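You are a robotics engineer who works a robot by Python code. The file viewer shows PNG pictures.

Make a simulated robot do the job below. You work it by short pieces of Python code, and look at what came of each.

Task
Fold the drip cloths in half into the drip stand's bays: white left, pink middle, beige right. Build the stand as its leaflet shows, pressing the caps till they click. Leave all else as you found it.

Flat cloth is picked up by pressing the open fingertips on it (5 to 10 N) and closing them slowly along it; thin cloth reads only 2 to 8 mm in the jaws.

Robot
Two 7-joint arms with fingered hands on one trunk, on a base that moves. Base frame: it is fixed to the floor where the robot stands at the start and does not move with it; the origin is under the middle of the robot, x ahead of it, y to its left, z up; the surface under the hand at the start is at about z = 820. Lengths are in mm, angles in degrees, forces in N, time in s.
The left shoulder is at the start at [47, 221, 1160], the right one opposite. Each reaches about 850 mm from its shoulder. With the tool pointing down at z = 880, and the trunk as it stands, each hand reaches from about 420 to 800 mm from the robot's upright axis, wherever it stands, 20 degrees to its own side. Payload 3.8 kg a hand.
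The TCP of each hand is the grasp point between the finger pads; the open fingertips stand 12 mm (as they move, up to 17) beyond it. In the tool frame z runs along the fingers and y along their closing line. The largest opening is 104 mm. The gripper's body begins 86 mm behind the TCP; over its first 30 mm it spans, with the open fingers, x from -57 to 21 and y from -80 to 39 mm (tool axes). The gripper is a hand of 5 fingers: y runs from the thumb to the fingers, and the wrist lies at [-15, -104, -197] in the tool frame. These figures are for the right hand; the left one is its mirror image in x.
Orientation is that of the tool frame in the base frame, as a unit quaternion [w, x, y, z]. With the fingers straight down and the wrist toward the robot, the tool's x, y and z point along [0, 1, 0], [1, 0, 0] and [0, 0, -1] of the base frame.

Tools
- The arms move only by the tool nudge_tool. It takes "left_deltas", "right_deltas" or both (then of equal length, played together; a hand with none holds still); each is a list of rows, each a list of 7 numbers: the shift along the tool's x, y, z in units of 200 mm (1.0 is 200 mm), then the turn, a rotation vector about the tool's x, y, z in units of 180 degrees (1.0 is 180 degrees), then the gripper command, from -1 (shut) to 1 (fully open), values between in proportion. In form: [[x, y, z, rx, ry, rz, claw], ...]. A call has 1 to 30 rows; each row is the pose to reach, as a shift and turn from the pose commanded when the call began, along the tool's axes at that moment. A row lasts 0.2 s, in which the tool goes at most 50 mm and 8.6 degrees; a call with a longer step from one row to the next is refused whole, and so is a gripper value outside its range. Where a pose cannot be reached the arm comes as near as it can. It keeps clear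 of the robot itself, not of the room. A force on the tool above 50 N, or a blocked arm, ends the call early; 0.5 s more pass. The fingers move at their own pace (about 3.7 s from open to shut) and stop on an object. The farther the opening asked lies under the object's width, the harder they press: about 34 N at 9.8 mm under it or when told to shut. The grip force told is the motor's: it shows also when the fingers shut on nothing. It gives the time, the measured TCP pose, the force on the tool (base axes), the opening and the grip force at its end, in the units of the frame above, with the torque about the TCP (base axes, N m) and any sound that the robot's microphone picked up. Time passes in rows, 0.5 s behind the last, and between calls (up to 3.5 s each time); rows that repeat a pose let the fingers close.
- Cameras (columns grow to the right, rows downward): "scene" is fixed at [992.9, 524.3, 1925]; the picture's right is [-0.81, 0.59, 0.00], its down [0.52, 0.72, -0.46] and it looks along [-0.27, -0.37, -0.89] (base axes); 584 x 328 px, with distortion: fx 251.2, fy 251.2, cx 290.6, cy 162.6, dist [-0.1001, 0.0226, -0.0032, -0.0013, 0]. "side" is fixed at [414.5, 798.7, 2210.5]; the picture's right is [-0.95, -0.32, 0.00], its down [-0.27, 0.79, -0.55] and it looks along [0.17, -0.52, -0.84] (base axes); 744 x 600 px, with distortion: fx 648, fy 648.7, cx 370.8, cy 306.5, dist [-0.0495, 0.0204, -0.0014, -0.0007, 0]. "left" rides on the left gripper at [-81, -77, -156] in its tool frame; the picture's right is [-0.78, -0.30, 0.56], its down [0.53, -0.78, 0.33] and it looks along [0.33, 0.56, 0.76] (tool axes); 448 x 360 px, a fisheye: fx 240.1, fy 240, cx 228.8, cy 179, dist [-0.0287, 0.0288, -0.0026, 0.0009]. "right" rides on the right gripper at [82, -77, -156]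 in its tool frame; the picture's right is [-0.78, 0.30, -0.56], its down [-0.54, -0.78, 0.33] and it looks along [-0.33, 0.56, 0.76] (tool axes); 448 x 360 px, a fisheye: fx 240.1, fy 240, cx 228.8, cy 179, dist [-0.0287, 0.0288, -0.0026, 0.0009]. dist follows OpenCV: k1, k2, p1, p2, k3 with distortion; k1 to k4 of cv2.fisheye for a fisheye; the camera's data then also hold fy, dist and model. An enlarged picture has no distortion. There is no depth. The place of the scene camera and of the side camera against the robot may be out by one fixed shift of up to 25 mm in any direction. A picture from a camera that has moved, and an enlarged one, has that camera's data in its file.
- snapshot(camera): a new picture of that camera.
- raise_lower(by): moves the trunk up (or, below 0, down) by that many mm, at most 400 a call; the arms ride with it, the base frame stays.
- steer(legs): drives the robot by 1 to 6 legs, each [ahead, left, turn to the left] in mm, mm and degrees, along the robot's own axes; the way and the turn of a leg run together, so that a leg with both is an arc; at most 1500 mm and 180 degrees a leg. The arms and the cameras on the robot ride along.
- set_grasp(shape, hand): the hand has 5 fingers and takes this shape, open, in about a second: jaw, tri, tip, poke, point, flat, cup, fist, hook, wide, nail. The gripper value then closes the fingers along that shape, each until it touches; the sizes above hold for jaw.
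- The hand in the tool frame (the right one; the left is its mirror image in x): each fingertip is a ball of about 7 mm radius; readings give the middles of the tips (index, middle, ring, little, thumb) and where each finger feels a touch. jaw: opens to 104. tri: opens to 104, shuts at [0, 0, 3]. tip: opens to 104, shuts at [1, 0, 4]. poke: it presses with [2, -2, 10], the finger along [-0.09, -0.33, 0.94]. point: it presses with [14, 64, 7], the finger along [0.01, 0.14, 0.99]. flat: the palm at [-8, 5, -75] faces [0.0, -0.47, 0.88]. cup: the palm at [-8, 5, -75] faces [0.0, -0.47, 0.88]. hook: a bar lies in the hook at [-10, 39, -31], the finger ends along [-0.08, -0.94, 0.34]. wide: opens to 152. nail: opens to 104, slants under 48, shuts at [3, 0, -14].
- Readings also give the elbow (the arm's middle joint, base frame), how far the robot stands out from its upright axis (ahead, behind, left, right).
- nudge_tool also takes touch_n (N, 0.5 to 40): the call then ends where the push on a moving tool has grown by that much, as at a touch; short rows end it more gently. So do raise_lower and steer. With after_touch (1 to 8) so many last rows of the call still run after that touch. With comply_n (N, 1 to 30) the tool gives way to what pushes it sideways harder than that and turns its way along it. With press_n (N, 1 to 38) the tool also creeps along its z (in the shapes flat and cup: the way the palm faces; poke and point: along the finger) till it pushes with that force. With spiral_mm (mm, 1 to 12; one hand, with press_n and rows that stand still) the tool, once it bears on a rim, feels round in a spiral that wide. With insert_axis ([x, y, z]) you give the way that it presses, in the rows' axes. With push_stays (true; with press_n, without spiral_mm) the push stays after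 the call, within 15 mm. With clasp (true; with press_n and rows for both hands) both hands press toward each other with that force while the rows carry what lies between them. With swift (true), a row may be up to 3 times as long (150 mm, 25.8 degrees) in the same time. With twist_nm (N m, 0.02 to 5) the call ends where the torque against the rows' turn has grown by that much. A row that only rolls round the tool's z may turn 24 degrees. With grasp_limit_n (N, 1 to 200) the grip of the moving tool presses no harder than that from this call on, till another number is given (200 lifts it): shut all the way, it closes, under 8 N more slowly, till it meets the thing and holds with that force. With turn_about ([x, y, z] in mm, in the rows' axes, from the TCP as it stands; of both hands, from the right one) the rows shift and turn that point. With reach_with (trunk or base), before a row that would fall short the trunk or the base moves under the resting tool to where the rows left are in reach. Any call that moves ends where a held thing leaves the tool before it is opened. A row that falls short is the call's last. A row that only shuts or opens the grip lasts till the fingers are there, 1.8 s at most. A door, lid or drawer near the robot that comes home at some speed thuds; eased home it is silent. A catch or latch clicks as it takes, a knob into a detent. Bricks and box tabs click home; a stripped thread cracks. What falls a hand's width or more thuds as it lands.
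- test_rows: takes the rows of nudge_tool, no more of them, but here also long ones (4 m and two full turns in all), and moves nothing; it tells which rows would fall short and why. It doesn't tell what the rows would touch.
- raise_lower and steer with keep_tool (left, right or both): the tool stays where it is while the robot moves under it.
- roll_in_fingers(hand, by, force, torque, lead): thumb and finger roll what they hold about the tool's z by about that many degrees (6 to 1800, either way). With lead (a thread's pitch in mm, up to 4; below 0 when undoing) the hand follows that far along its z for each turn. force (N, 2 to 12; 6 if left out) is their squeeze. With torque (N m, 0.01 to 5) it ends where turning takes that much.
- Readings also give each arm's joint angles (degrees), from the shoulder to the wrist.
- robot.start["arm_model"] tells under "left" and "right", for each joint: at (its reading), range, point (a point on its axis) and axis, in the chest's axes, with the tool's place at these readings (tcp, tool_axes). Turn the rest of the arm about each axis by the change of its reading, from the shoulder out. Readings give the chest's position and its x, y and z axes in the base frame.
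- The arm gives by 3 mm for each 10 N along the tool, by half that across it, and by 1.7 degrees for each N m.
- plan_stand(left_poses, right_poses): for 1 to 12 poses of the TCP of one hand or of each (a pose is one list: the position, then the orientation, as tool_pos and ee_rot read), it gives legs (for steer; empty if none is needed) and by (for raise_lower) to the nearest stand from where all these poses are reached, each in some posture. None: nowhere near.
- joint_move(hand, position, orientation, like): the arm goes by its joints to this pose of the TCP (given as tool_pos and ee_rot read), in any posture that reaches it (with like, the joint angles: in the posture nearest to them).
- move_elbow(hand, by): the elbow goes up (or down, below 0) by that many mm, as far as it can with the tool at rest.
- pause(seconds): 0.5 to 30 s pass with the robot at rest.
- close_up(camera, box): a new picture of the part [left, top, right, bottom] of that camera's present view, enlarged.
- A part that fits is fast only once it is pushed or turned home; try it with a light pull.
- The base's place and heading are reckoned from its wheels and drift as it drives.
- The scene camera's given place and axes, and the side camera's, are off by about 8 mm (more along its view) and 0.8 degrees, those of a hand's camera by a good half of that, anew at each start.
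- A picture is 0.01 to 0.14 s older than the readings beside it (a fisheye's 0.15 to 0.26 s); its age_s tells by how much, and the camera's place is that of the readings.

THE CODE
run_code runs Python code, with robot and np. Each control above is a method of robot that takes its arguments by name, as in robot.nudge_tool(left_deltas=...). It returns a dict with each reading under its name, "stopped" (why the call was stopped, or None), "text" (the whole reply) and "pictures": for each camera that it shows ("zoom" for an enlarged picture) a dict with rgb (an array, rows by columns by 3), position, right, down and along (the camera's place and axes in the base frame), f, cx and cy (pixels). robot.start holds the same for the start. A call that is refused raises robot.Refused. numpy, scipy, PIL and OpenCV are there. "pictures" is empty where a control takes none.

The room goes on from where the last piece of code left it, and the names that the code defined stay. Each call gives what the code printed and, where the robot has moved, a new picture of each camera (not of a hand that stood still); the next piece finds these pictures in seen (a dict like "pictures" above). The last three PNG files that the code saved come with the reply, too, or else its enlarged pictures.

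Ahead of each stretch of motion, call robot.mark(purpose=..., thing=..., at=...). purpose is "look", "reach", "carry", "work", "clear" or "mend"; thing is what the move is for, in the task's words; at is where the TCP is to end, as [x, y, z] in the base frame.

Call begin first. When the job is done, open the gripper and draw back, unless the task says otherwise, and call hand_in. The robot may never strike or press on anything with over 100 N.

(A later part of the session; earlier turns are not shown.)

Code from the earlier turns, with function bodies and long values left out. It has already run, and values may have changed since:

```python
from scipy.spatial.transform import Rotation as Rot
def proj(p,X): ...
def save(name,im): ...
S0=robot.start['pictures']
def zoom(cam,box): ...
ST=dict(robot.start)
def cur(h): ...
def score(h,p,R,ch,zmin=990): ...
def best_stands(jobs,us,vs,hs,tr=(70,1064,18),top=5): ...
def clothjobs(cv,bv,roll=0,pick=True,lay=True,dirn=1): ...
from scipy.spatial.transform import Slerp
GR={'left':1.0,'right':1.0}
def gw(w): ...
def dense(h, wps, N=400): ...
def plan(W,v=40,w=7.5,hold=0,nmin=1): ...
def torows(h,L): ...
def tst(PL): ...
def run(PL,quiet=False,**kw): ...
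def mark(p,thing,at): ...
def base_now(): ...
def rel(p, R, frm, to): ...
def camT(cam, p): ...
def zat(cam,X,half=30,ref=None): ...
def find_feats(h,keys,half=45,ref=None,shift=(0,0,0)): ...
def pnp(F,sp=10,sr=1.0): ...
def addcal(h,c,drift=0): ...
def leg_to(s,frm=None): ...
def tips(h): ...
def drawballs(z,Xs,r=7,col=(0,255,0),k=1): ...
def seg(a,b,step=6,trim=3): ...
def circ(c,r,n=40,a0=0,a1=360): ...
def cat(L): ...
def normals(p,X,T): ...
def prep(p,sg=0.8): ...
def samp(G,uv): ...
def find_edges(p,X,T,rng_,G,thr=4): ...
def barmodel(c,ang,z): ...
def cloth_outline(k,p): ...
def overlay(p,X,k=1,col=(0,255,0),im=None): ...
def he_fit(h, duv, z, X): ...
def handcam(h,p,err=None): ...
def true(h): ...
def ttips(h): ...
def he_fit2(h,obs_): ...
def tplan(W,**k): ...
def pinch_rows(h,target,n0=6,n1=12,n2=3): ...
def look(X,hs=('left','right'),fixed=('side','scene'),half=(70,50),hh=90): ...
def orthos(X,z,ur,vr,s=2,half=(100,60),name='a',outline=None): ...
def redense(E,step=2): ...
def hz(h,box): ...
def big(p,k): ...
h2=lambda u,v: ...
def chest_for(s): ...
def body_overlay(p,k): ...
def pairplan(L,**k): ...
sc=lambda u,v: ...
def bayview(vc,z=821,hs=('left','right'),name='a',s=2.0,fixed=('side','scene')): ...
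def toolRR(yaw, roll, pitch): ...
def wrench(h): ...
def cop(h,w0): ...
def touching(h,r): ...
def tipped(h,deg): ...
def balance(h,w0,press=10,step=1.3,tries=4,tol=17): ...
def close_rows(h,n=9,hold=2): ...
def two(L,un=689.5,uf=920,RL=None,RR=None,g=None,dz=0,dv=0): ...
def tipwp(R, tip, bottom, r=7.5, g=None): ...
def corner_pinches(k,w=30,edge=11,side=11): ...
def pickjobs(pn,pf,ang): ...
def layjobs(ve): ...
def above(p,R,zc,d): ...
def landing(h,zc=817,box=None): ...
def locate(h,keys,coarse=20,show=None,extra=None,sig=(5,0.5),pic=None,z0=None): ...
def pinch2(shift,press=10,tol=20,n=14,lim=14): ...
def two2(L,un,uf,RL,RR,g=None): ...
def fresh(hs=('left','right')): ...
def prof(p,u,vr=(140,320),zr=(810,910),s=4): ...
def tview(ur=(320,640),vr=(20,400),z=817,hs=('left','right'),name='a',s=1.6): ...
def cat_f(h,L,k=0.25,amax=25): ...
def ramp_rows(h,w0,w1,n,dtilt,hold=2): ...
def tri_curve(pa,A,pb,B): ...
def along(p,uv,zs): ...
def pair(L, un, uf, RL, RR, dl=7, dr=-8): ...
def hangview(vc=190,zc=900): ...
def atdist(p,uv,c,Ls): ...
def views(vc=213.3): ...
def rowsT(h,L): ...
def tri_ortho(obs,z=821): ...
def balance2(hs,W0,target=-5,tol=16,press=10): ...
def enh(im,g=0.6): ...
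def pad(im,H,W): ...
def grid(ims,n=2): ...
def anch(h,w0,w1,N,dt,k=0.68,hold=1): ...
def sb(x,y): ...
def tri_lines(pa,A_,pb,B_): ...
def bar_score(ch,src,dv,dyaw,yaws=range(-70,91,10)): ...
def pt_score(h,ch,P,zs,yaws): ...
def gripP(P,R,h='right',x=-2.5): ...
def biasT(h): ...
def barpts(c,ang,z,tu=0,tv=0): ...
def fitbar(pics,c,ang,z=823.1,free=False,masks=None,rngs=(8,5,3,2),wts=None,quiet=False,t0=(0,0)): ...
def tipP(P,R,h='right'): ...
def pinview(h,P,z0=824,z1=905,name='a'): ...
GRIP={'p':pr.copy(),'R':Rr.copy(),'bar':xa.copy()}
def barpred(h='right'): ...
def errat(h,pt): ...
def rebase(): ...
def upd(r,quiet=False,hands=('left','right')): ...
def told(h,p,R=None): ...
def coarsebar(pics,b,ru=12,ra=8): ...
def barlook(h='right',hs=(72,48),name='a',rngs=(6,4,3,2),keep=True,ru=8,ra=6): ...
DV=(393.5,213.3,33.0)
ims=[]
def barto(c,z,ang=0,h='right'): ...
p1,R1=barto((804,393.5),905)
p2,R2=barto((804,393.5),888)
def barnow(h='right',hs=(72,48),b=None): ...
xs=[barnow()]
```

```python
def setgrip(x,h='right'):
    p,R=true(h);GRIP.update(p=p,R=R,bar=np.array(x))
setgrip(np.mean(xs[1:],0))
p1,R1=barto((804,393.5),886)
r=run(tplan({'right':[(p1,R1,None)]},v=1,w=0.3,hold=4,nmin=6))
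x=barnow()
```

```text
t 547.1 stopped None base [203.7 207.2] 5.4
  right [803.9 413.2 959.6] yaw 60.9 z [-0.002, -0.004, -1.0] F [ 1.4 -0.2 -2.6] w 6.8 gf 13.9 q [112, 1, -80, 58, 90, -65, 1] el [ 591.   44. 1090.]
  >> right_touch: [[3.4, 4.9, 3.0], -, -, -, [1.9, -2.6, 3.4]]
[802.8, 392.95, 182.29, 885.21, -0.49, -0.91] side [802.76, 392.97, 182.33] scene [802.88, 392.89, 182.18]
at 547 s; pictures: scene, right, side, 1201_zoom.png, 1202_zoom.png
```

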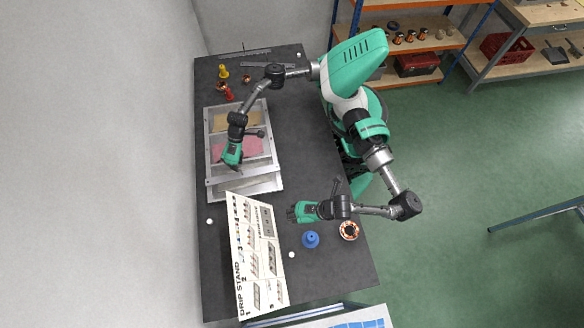

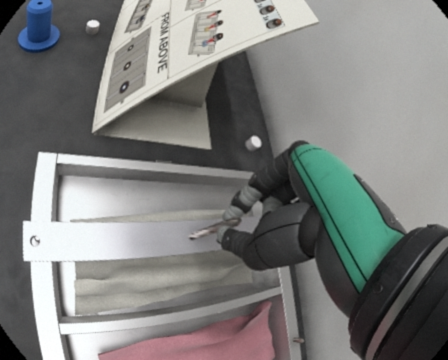

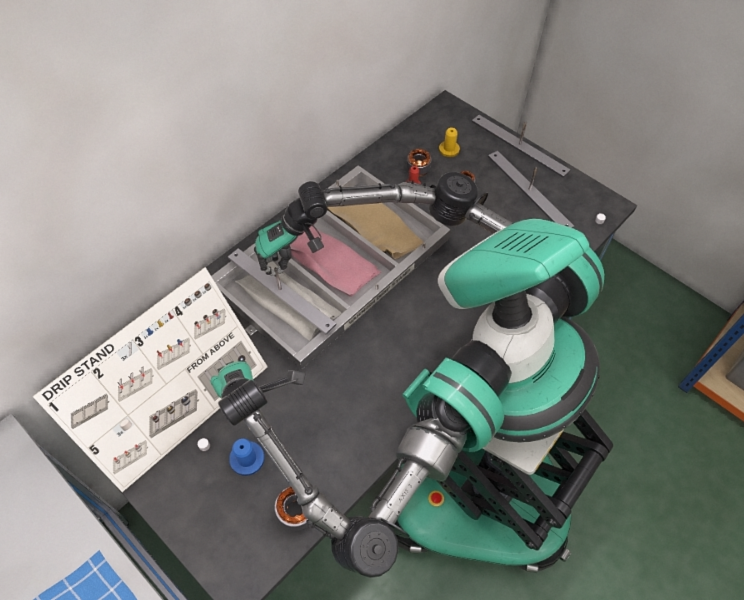

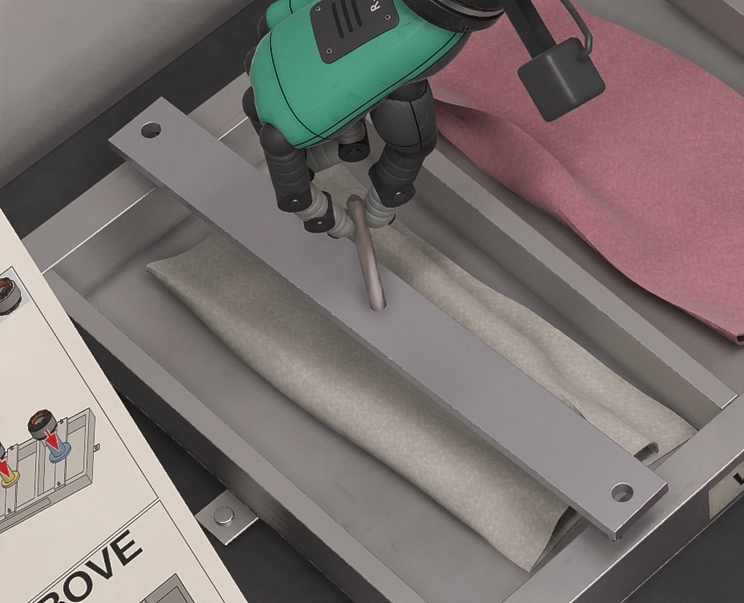

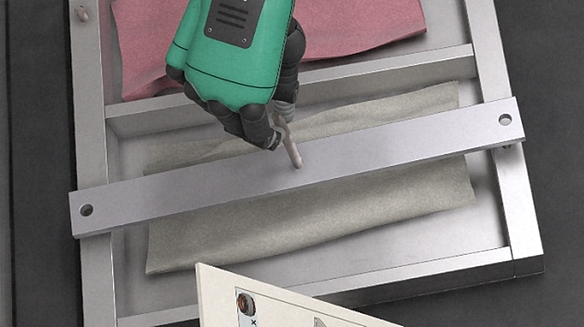

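```python
setgrip(x)
for i in range(3):
    upd(robot.pause(seconds=0.5),True);x=barnow();setgrip(x);print(ST['time'],ST['right_grip_width'],np.array(ST['right_fingertips'])[[0,4]].tolist(),ST['right_touch'])
save('a',big(zoom('right',[190,185,270,265]),1))
```

```text
[803.53, 392.92, -177.2, 885.29, 0.17, -0.64] side [803.48, 392.96, -177.18] scene [803.65, 392.82, -177.23]
547.6 6.8 [[1.3, 9.6, 3.4], [1.2, -8.3, 3.4]] [[3.6, 5.0, 2.9], None, None, None, [1.2, -3.8, 3.3]]
[803.49, 392.65, -176.84, 885.42, 0.15, -0.35] side [803.45, 392.68, -176.83] scene [803.56, 392.61, -176.88]
548.1 6.8 [[1.3, 9.6, 3.4], [1.2, -8.3, 3.4]] [[2.7, 5.3, 2.2], None, None, None, [2.2, -2.9, 3.1]]
[802.95, 392.96, -177.05, 885.3, -0.34, -0.58] side [802.88, 393.0, -177.03] scene [803.08, 392.85, -177.09]
548.6 6.8 [[1.3, 9.6, 3.4], [1.2, -8.3, 3.4]] [[2.4, 5.7, 3.3], None, None, None, [1.5, -3.1, 3.2]]
at 549 s; pictures: scene, side, a.png
```

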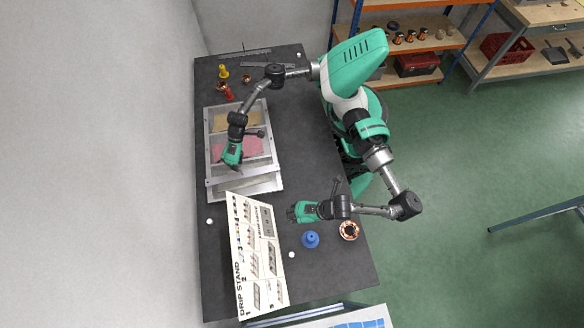

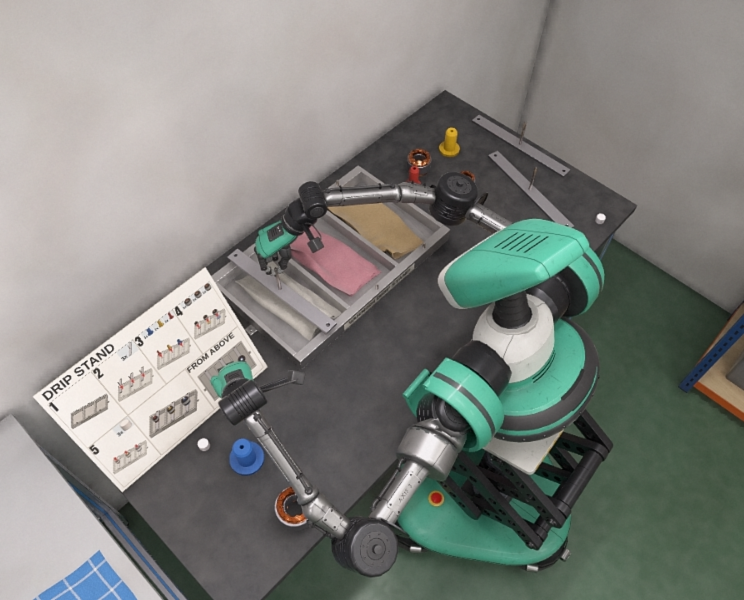

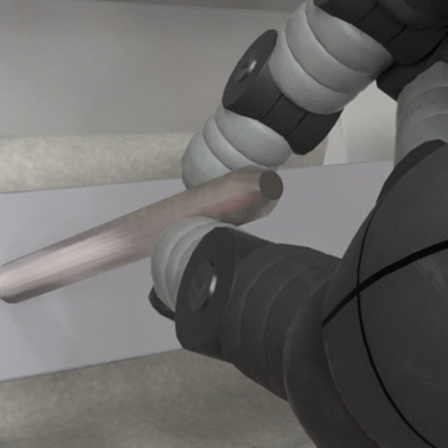

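```python
setgrip([803.25,392.8,-176.9,885.3,0,-0.5])
def ramp_to(h,p,R,N=6,hold=0,g=None):
    p0,R0=cur(h);pt,Rt=told(h,p,R);sl=Slerp([0,1],Rot.from_matrix([R0,Rt]));g=GR[h] if g is None else g
    L=[(p0+(pt-p0)*k/N,sl(k/N).as_matrix(),g) for k in range(1,N+1)];return L+[L[-1]]*hold
def holeerr(x,vc): 
    return [np.array([x[0]+s*160*abs(np.cos(np.radians(x[2])))-804-s*160,x[1]+s*160*np.tan(np.radians(x[2]))-vc]).round(1).tolist() for s in(-1,1)]
def seat(vc,drop=24,h='right'):
    p0,R0=cur(h);w0=wrench(h)
    r=run({h:[(p0+[0,0,-d],R0,GR[h]) for d in np.arange(4,drop+.1,4)]},touch_n=3.5);print('dF',(wrench(h)-w0).round(2),'dz',cur(h)[0][2]-p0[2]);return r
p1,R1=barto((804,393.5),885)
r=run({'right':ramp_to('right',p1,R1,6,1)},quiet=True)
x=barnow();he=holeerr(x,393.5);print(he)
if max(np.linalg.norm(a) for a in he)<2.1:
    setgrip(x);mark('work','bar',true('right')[0]-[0,0,21]);seat(393.5);x=barnow();print(holeerr(x,393.5))
```

```text
[803.88, 393.1, 179.65, 884.94, 0.22, -0.83] side [803.86, 393.09, 179.62] scene [803.92, 393.09, 179.7]
[[-0.1, 0.6], [-0.1, -1.4]]
t 551.2 stopped stopped in row 3 (right hand): the force on the tool changed by as much as was asked; the commanded pose now lies on the row's line, as far along as the tool got base [203.7 207.2] 5.4
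  right [804.6 414.  955.9] yaw 57.8 z [-0.002, 0.004, -1.0] F [ 0.2 -0.  -2.7] w 7.6 gf 13.9 q [112, 2, -81, 59, 88, -64, 6] el [ 592.   42. 1089.]
  >> right_touch: [[2.4, 5.1, 2.8], -, -, -, [3.0, -3.5, 2.4]]
dF [-1.2  0.1 -0.5  0.1 -0.2 -0.1] dz -3.300000000000068
[804.08, 392.87, 179.67, 881.5, 0.52, -1.62] side [804.05, 392.73, 179.65] scene [804.04, 393.13, 179.7]
[[0.1, 0.3], [0.1, -1.6]]
at 551 s; pictures: scene, right, side, 1217_zoom.png, 1219_zoom.png, 1220_zoom.png
```

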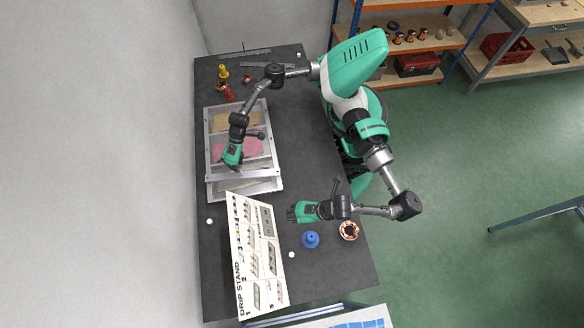

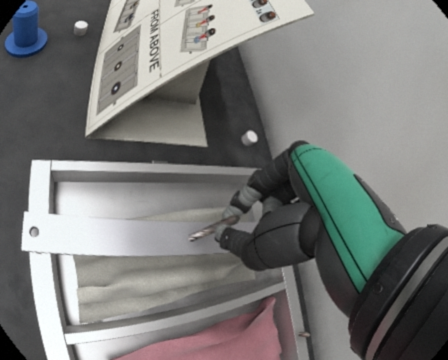

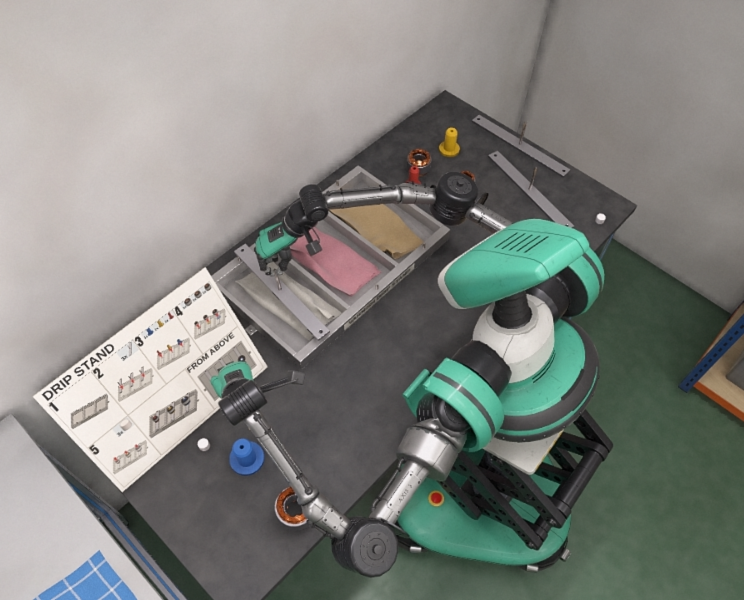

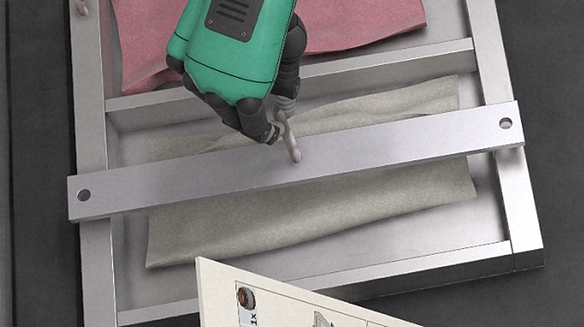

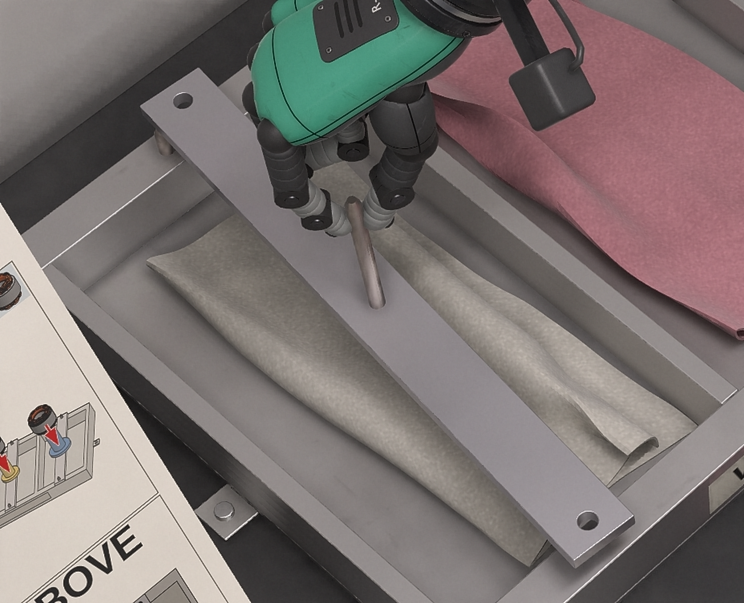

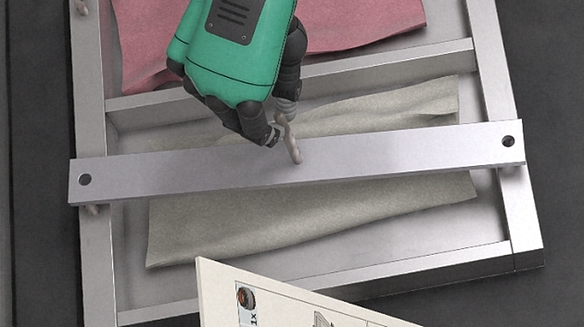

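```python
setgrip([804,393,173,882,0,-1])
x=barlook(ru=4,ra=5)
for i in range(2):
    upd(robot.pause(seconds=0.5),True);x=barnow();setgrip(x);print(ST['time'],ST['right_grip_width'],np.array(ST['right_fingertips'])[[0,4]].tolist(),ST['right_touch'],wrench('right').round(2))
save('b',big(zoom('right',[190,185,270,265]),1))
```

```text
pred [804.0, 393.0, 173.0, 882.0, -0.0, -1.0]
bar [803.62, 393.19, 174.74, 882.5, 0.43, -0.34] n [134, 139] med 0.22
[803.65, 393.3, 174.78, 882.49, 0.42, -0.48] side [803.56, 393.35, 174.78] scene [803.83, 393.19, 174.79]
551.7 7.4 [[1.3, 9.6, 3.4], [2.0, -8.3, 1.8]] [[2.7, 5.3, 2.4], None, None, None, [3.4, -3.3, 3.2]] [ 0.3 -0.3 -2.6  0.1  0.   0. ]
[803.72, 393.34, 174.79, 882.5, 0.42, -0.53] side [803.62, 393.39, 174.79] scene [803.9, 393.22, 174.81]
552.2 7.4 [[1.3, 9.6, 3.4], [2.0, -8.3, 1.8]] [[2.9, 5.0, 2.7], None, None, None, [3.8, -3.3, 3.2]] [ 0.3 -0.3 -2.7  0.   0.1  0. ]
at 552 s; pictures: scene, side, a.png, b.png
```

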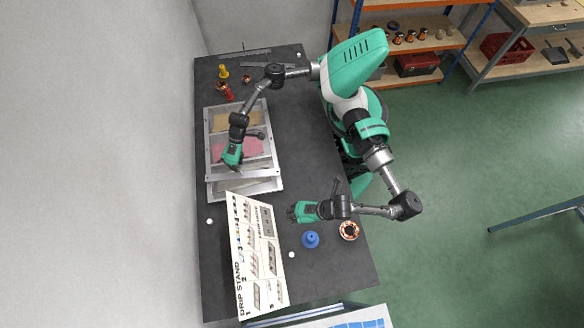

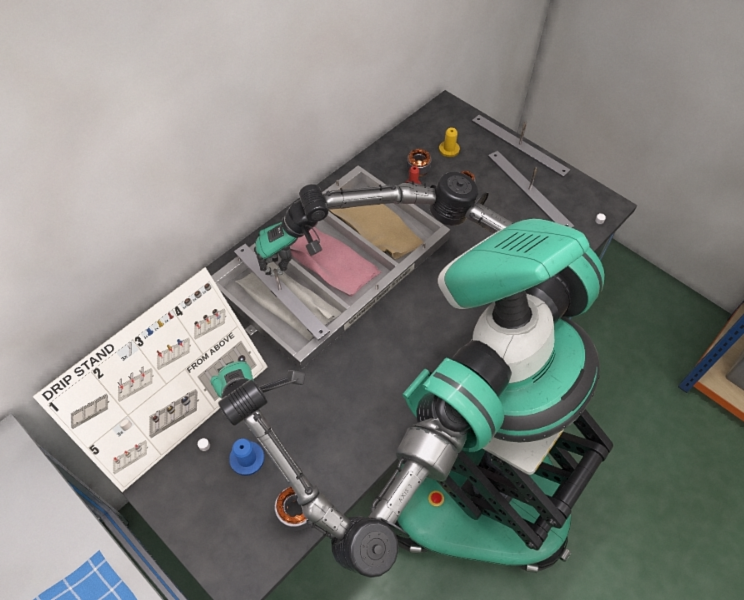

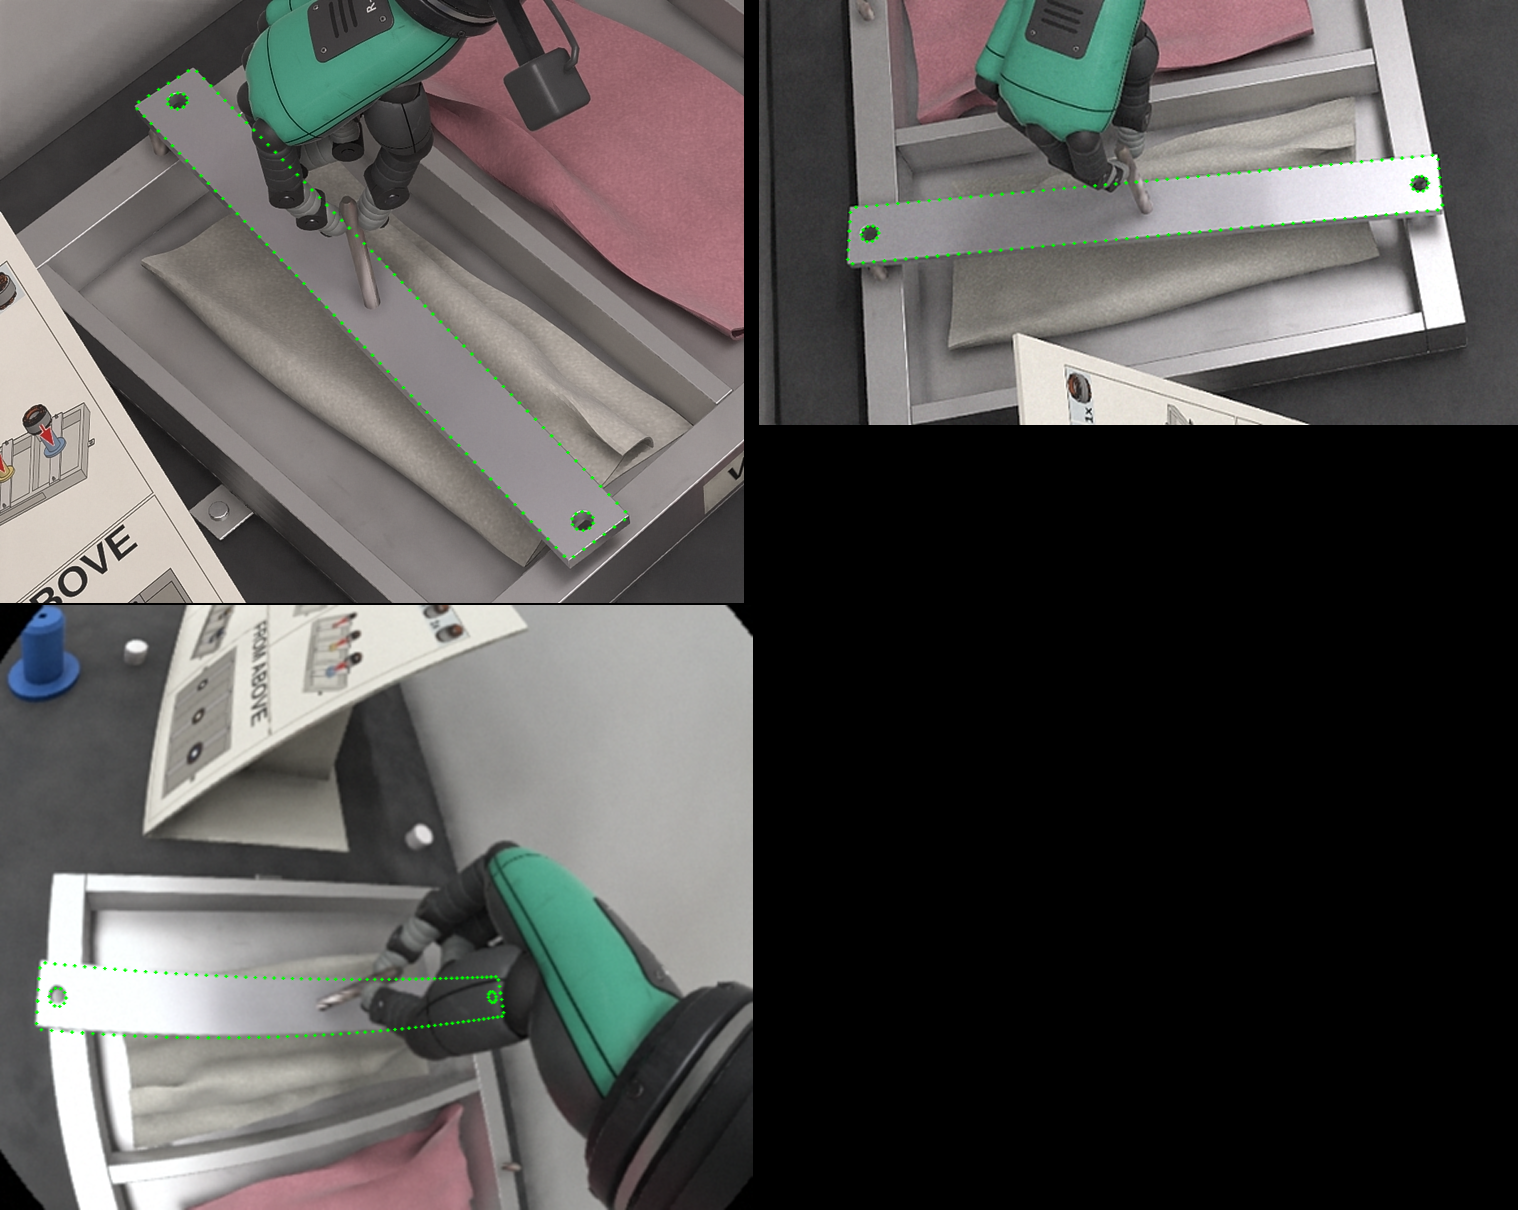

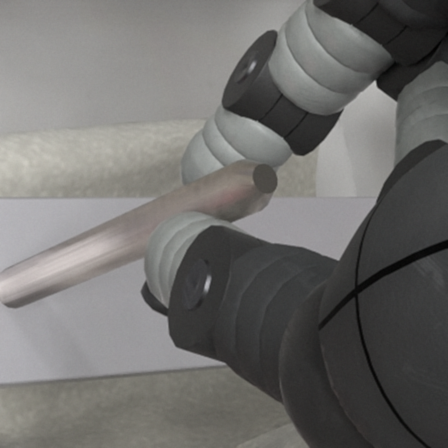

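```python
def barnow2():
    b=barpred();Xc=np.array([b[0],b[1],b[3]]);za=zat('side',Xc,72,S0['side']);zb=zat('scene',Xc,48,S0['scene']);best=None
    for da in np.arange(-8,8.1,0.5):
        X,T=barpts(b[:2],b[2]+da,*b[3:]);s=0
        for p in (za,zb):
            uv,nn=normals(p,X,T);G=prep(p,2.0);s+=np.minimum(np.sqrt(((samp(G,uv+2*nn)-samp(G,uv-2*nn))**2).mean(1)),14).sum()
        if best is None or s>best[0]: best=(s,da)
    x=fitbar([za,zb],b[:2],b[2]+best[1],b[3],free=True,rngs=(7,4,3,2),t0=b[4:],quiet=True);x[2]=(x[2]+90)%180-90+(180 if abs(b[2])>90 else 0)
    global LASTZ;LASTZ=(za,zb);setgrip(x);return x
def settle(vc,nmax=6,tol=0.25):
    xs=[barnow2()];print(ST['time'],xs[-1].round(2).tolist(),holeerr(xs[-1],vc))
    for i in range(nmax):
        upd(robot.pause(seconds=0.5),True);xs.append(barnow2());print(ST['time'],xs[-1].round(2).tolist(),holeerr(xs[-1],vc),ST['right_grip_width'])
        if len(xs)>=3 and np.ptp([a[2] for a in xs[-3:]])<2*tol: break
    m=np.mean(xs[-3:],0);setgrip(m);return m,xs[-1]
def showbar(name='a'):
    x=GRIP['bar'];X=barpts(x[:2],*x[2:])[0];save(name,grid([overlay(LASTZ[0],X),overlay(LASTZ[1],X,1.3)]))
mark('mend','bar',true('right')[0]+[0,0,3])
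pr,Rr=true('right');p1,R1=barto((804,393.5),885.5)
L=ramp_to('right',pr+[0,0,3],Rr,2);p0,R0=cur('right');pt,Rt=told('right',p1,R1);sl=Slerp([0,1],Rot.from_matrix([R0,Rt]))
L+=[(L[1][0]+(pt-L[1][0])*k/13,sl(k/13).as_matrix(),-1.) for k in range(1,14)]
r=run({'right':L},quiet=True)
m,xl=settle(393.5);he=holeerr(m,393.5);print(he)
if max(np.linalg.norm(a) for a in he+holeerr(xl,393.5))<2.0:
    mark('work','bar',true('right')[0]-[0,0,21]);seat(393.5);x=barnow2();print(x.round(2),holeerr(x,393.5))
showbar()
```

```text
555.5 [804.25, 393.46, 182.56, 884.94, 0.33, -0.36] [[0.4, -7.2], [0.1, 7.1]]
556.0 [803.25, 393.24, 182.61, 885.25, -0.37, 0.1] [[-0.6, -7.5], [-0.9, 7.0]] 7.0
556.5 [803.33, 392.28, 182.68, 884.87, -0.5, 0.52] [[-0.5, -8.7], [-0.8, 6.3]] 7.0
[[-0.2, -7.8], [-0.6, 6.8]]
at 556 s; pictures: scene, right, side, a.png
```

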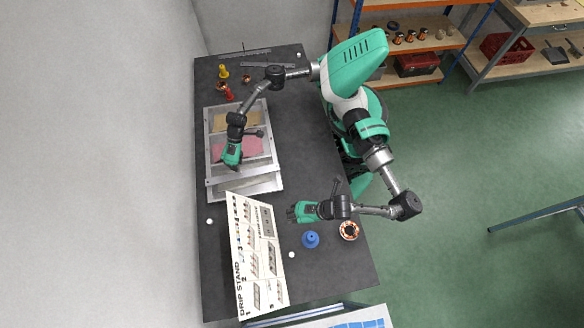

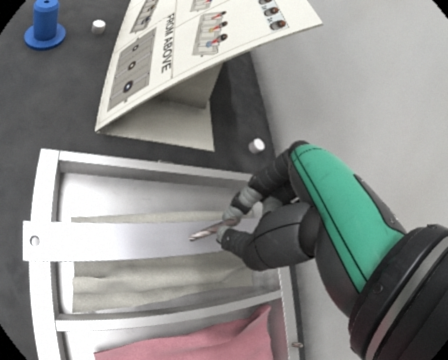

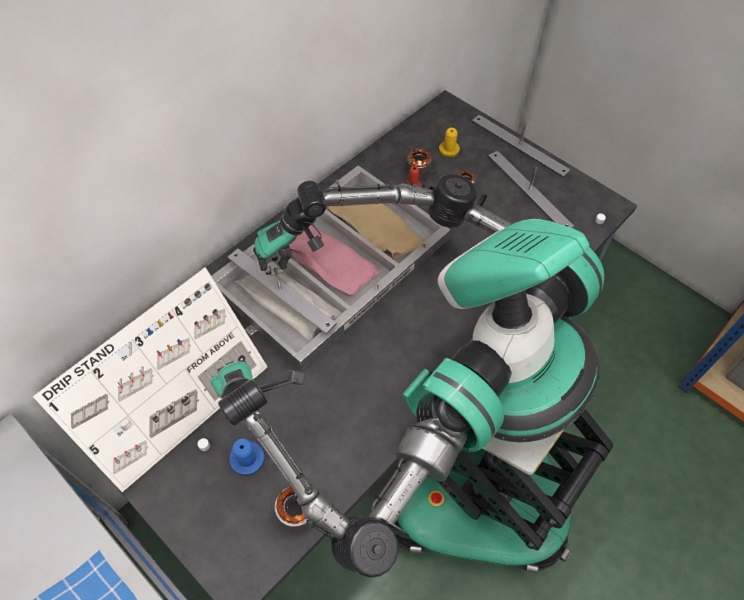

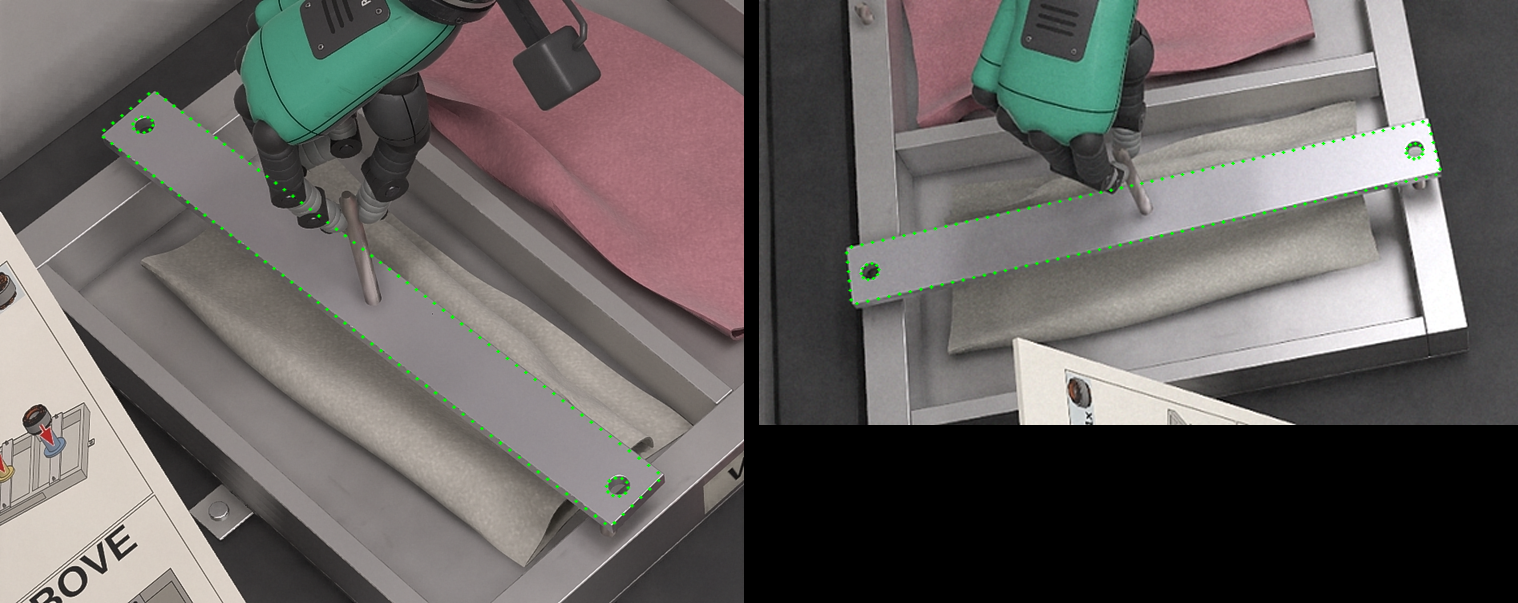

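```python
mark('carry','bar',true('right')[0])
p1,R1=barto((804,393.5),885)
r=run({'right':ramp_to('right',p1,R1,10,0)},quiet=True)
m,xl=settle(393.5);he=holeerr(m,393.5);print(he)
if max(np.linalg.norm(a) for a in he+holeerr(xl,393.5))<2.0:
    mark('work','bar',true('right')[0]-[0,0,21]);seat(393.5);x=barnow2();print(x.round(2),holeerr(x,393.5))
showbar()
```

```text
558.7 [804.11, 392.96, 180.92, 884.92, -0.21, -0.12] [[0.1, -3.1], [0.1, 2.0]]
559.2 [804.17, 393.18, 180.91, 884.81, 0.01, -0.33] [[0.2, -2.9], [0.1, 2.2]] 7.0
559.7 [804.32, 393.18, 180.85, 884.57, 0.05, -0.36] [[0.3, -2.7], [0.3, 2.1]] 7.0
[[0.2, -2.9], [0.2, 2.1]]
at 560 s; pictures: scene, side, a.png
```

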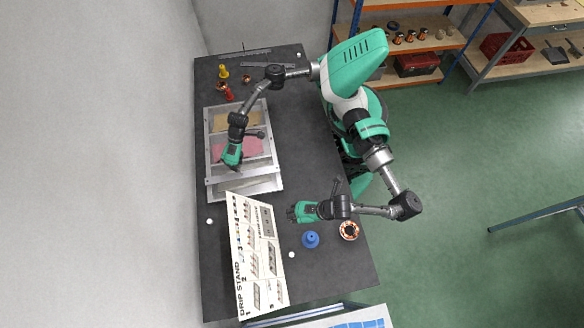

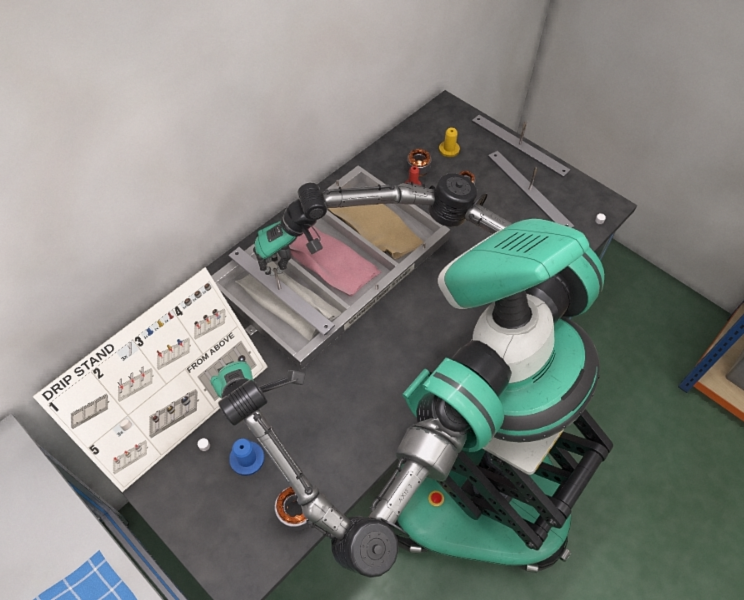

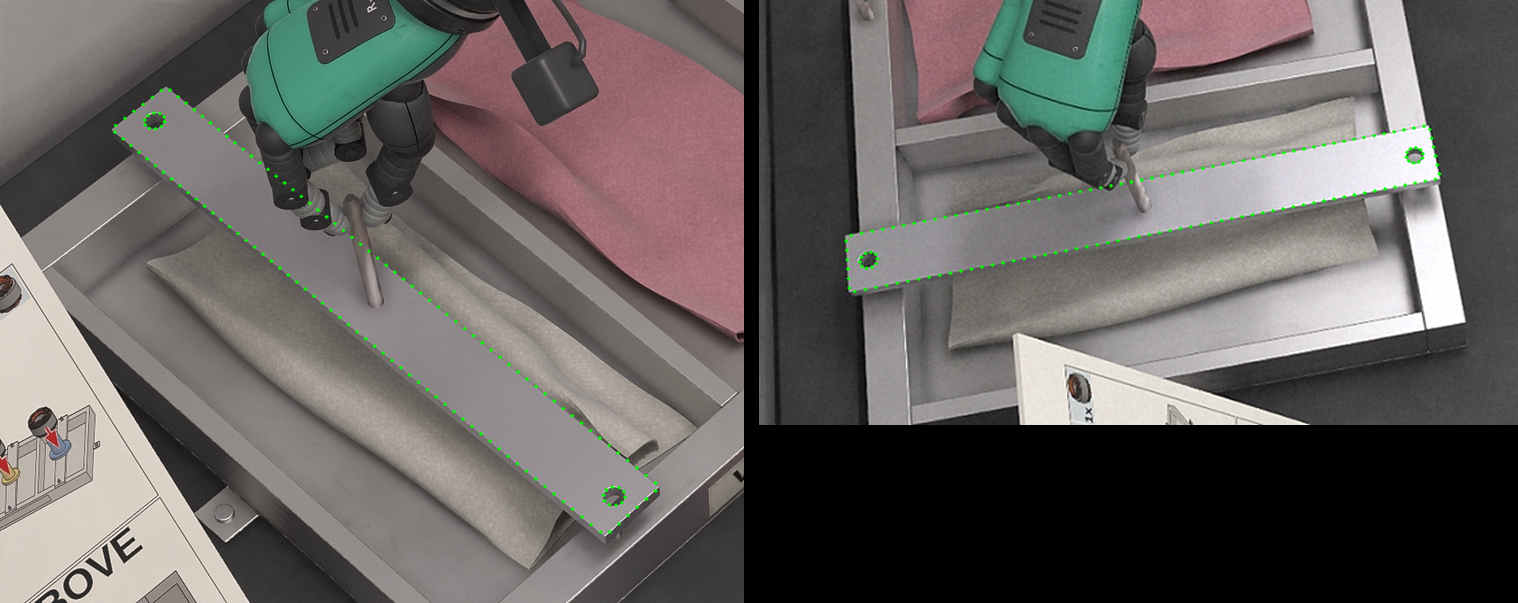

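```python
p1,R1=barto((804,393.5),884.5)
r=run({'right':ramp_to('right',p1,R1,5,1)},quiet=True)
m,xl=settle(393.5,nmax=2);he=holeerr(m,393.5);print(he)
if max(np.linalg.norm(a) for a in he+holeerr(xl,393.5))<2.0:
    mark('work','bar',true('right')[0]-[0,0,21]);seat(393.5);x=barnow2();print(x.round(2),holeerr(x,393.5))
showbar()
```

```text
561.0 [803.28, 395.96, 182.2, 884.44, -0.16, -1.81] [[-0.6, -3.7], [-0.8, 8.6]]
561.5 [804.16, 395.71, 182.54, 884.61, 0.67, -1.69] [[0.3, -4.9], [0.0, 9.3]] 8.2
562.0 [803.72, 395.94, 182.65, 884.78, 0.42, -1.68] [[-0.1, -5.0], [-0.5, 9.8]] 8.2
[[-0.1, -4.5], [-0.4, 9.3]]
at 562 s; pictures: scene, side, a.png
```

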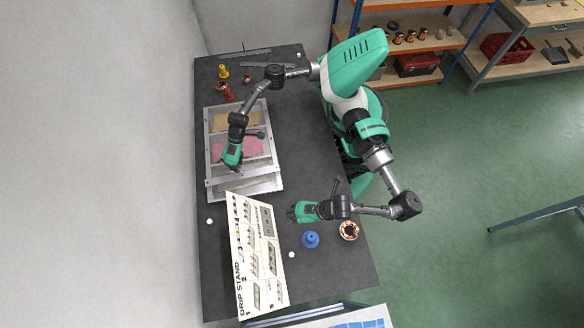

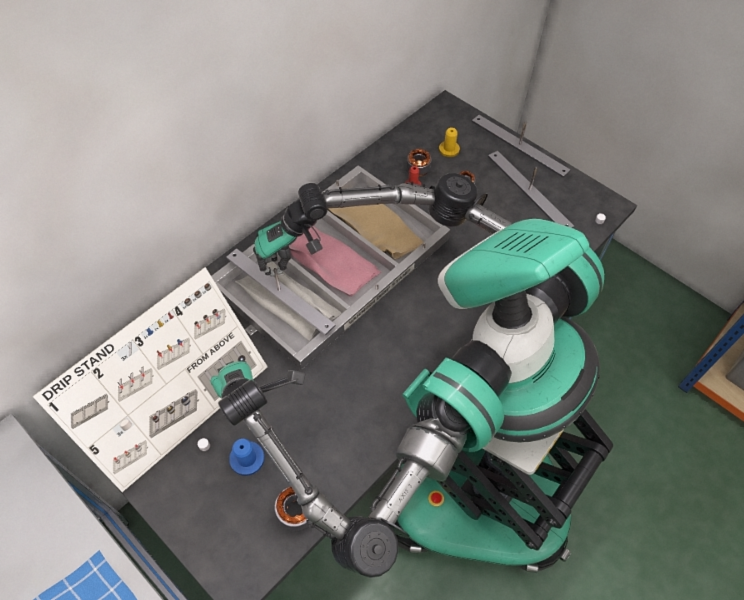

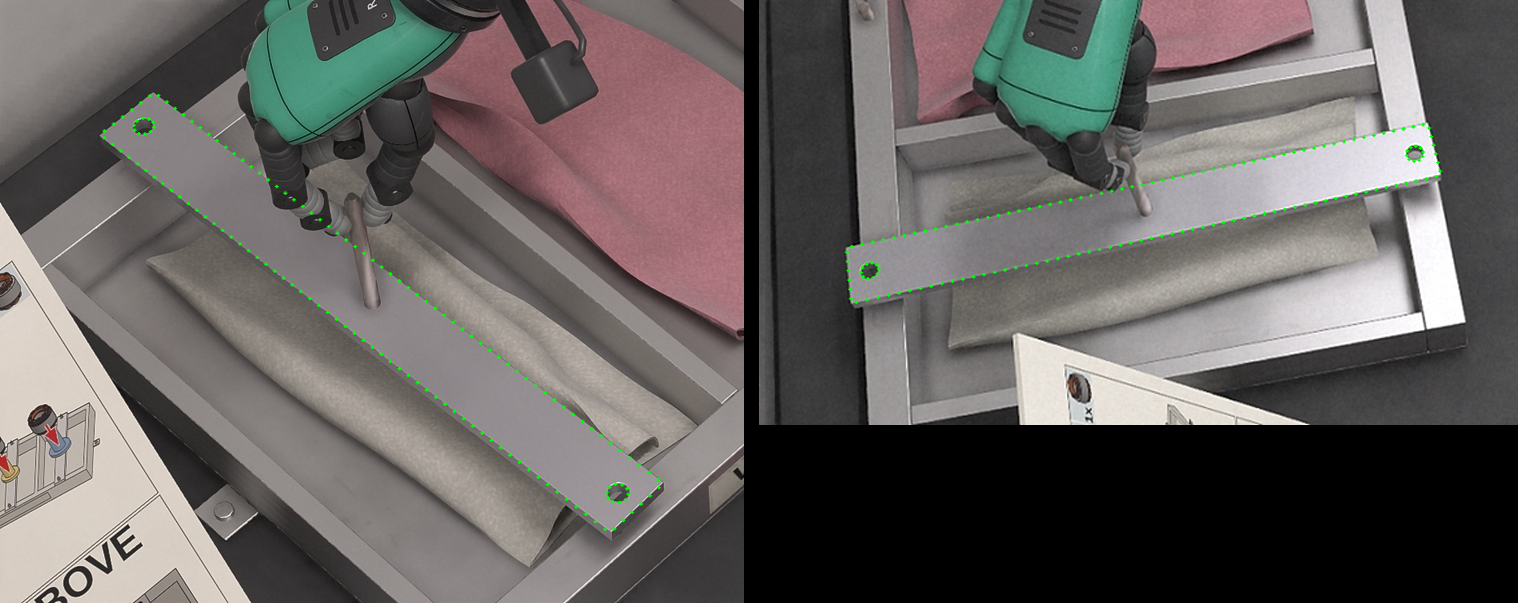

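```python
setgrip(xl)
mark('work','bar',true('right')[0]-[0,0,21])
p1,R1=barto((804,393.5),884.5)
L=ramp_to('right',p1,R1,7,2);L+=[(L[-1][0]+[0,0,-d],L[-1][1],-1.) for d in (1.7,3.4,3.4)]
r=run({'right':L});x=barnow2();print(x.round(2).tolist(),holeerr(x,393.5));showbar()
```

```text
t 564.5 stopped None base [203.7 207.2] 5.4
  right [805.2 412.4 956.2] yaw 56.9 z [0.0, 0.0, -1.0] F [-0.1 -0.4 -1.6] w 7.2 gf 13.7 q [112, 2, -81, 60, 86, -65, 8] el [ 591.   41. 1088.]
  >> right_touch: [[2.0, 4.2, 3.0], -, -, -, [3.1, -3.6, 2.4]]
[803.85, 392.92, 174.15, 882.33, 0.29, -1.46] [[0.7, 15.8], [-1.0, -17.0]]
at 565 s; pictures: scene, side, a.png
```

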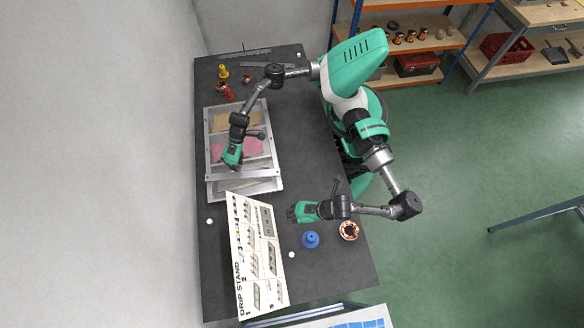

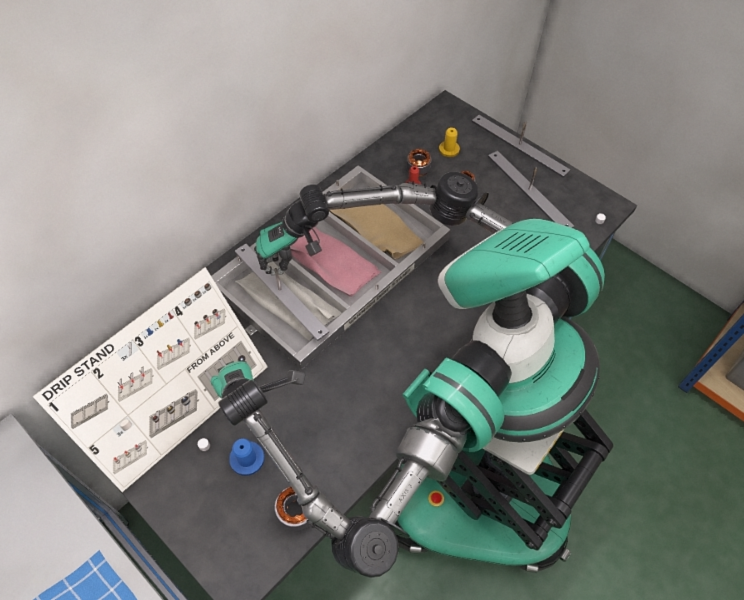

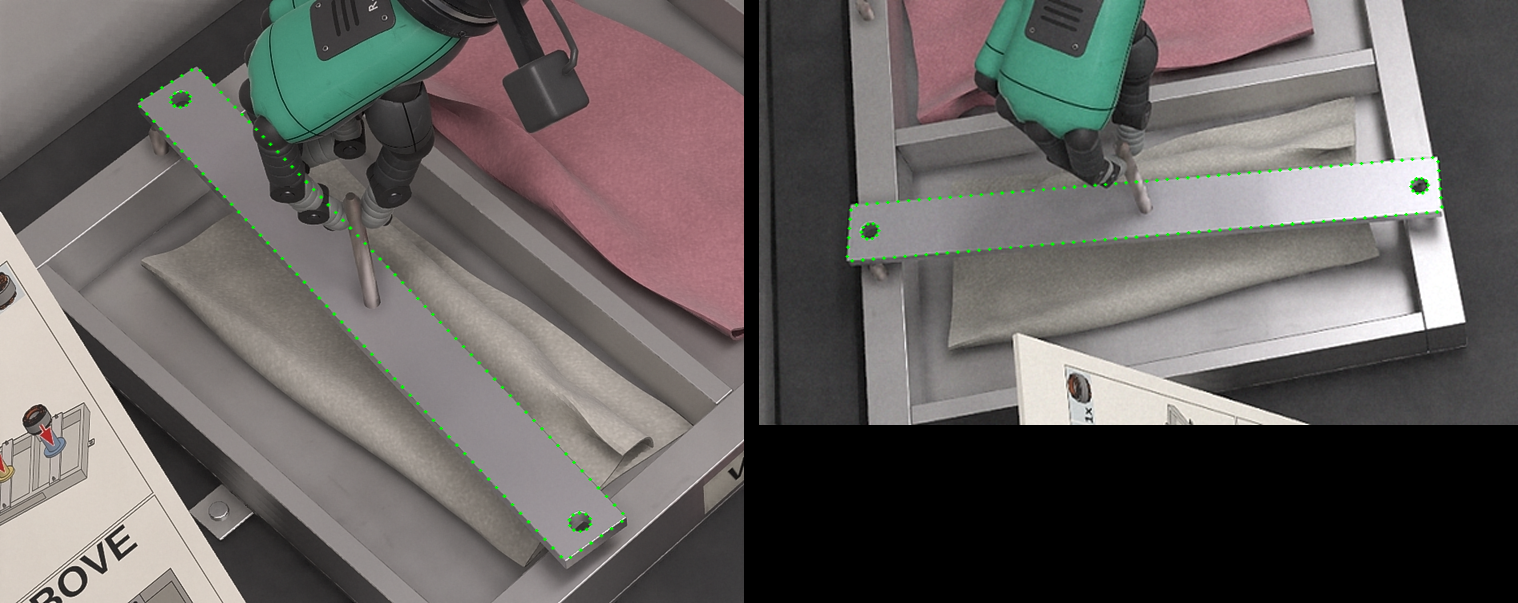

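```python
def twist(deg,N,hold=1,dz=0,d=(0,0)):
    p0,R0=cur('right');L=[(p0+np.array([d[0],d[1],dz])*k/N,Rot.from_euler('z',deg*k/N,degrees=True).as_matrix()@R0,-1.) for k in range(1,N+1)];return run({'right':L+[L[-1]]*hold},quiet=True)
def status(vc):
    x=barnow2();print(ST['time'],x.round(2).tolist(),holeerr(x,vc),'F',wrench('right')[:3].round(1).tolist(),'w',ST['right_grip_width'],'handyaw %.1f'%np.degrees(np.arctan2(*true('right')[1][1::-1,1])),np.array(ST['right_fingertips'])[[0,4]].tolist());return x
twist(5,7,d=(0,0.4));x=status(393.5);showbar()
```

```text
566.3 [803.45, 393.03, 174.18, 882.42, 0.31, -1.42] [[0.3, 15.8], [-1.4, -16.8]] F [-0.9, -0.2, -1.1] w 9.1 handyaw 60.4 [[1.2, 8.2, 3.0], [1.5, -8.1, 1.6]]
at 566 s; pictures: scene, right, side, a.png
```

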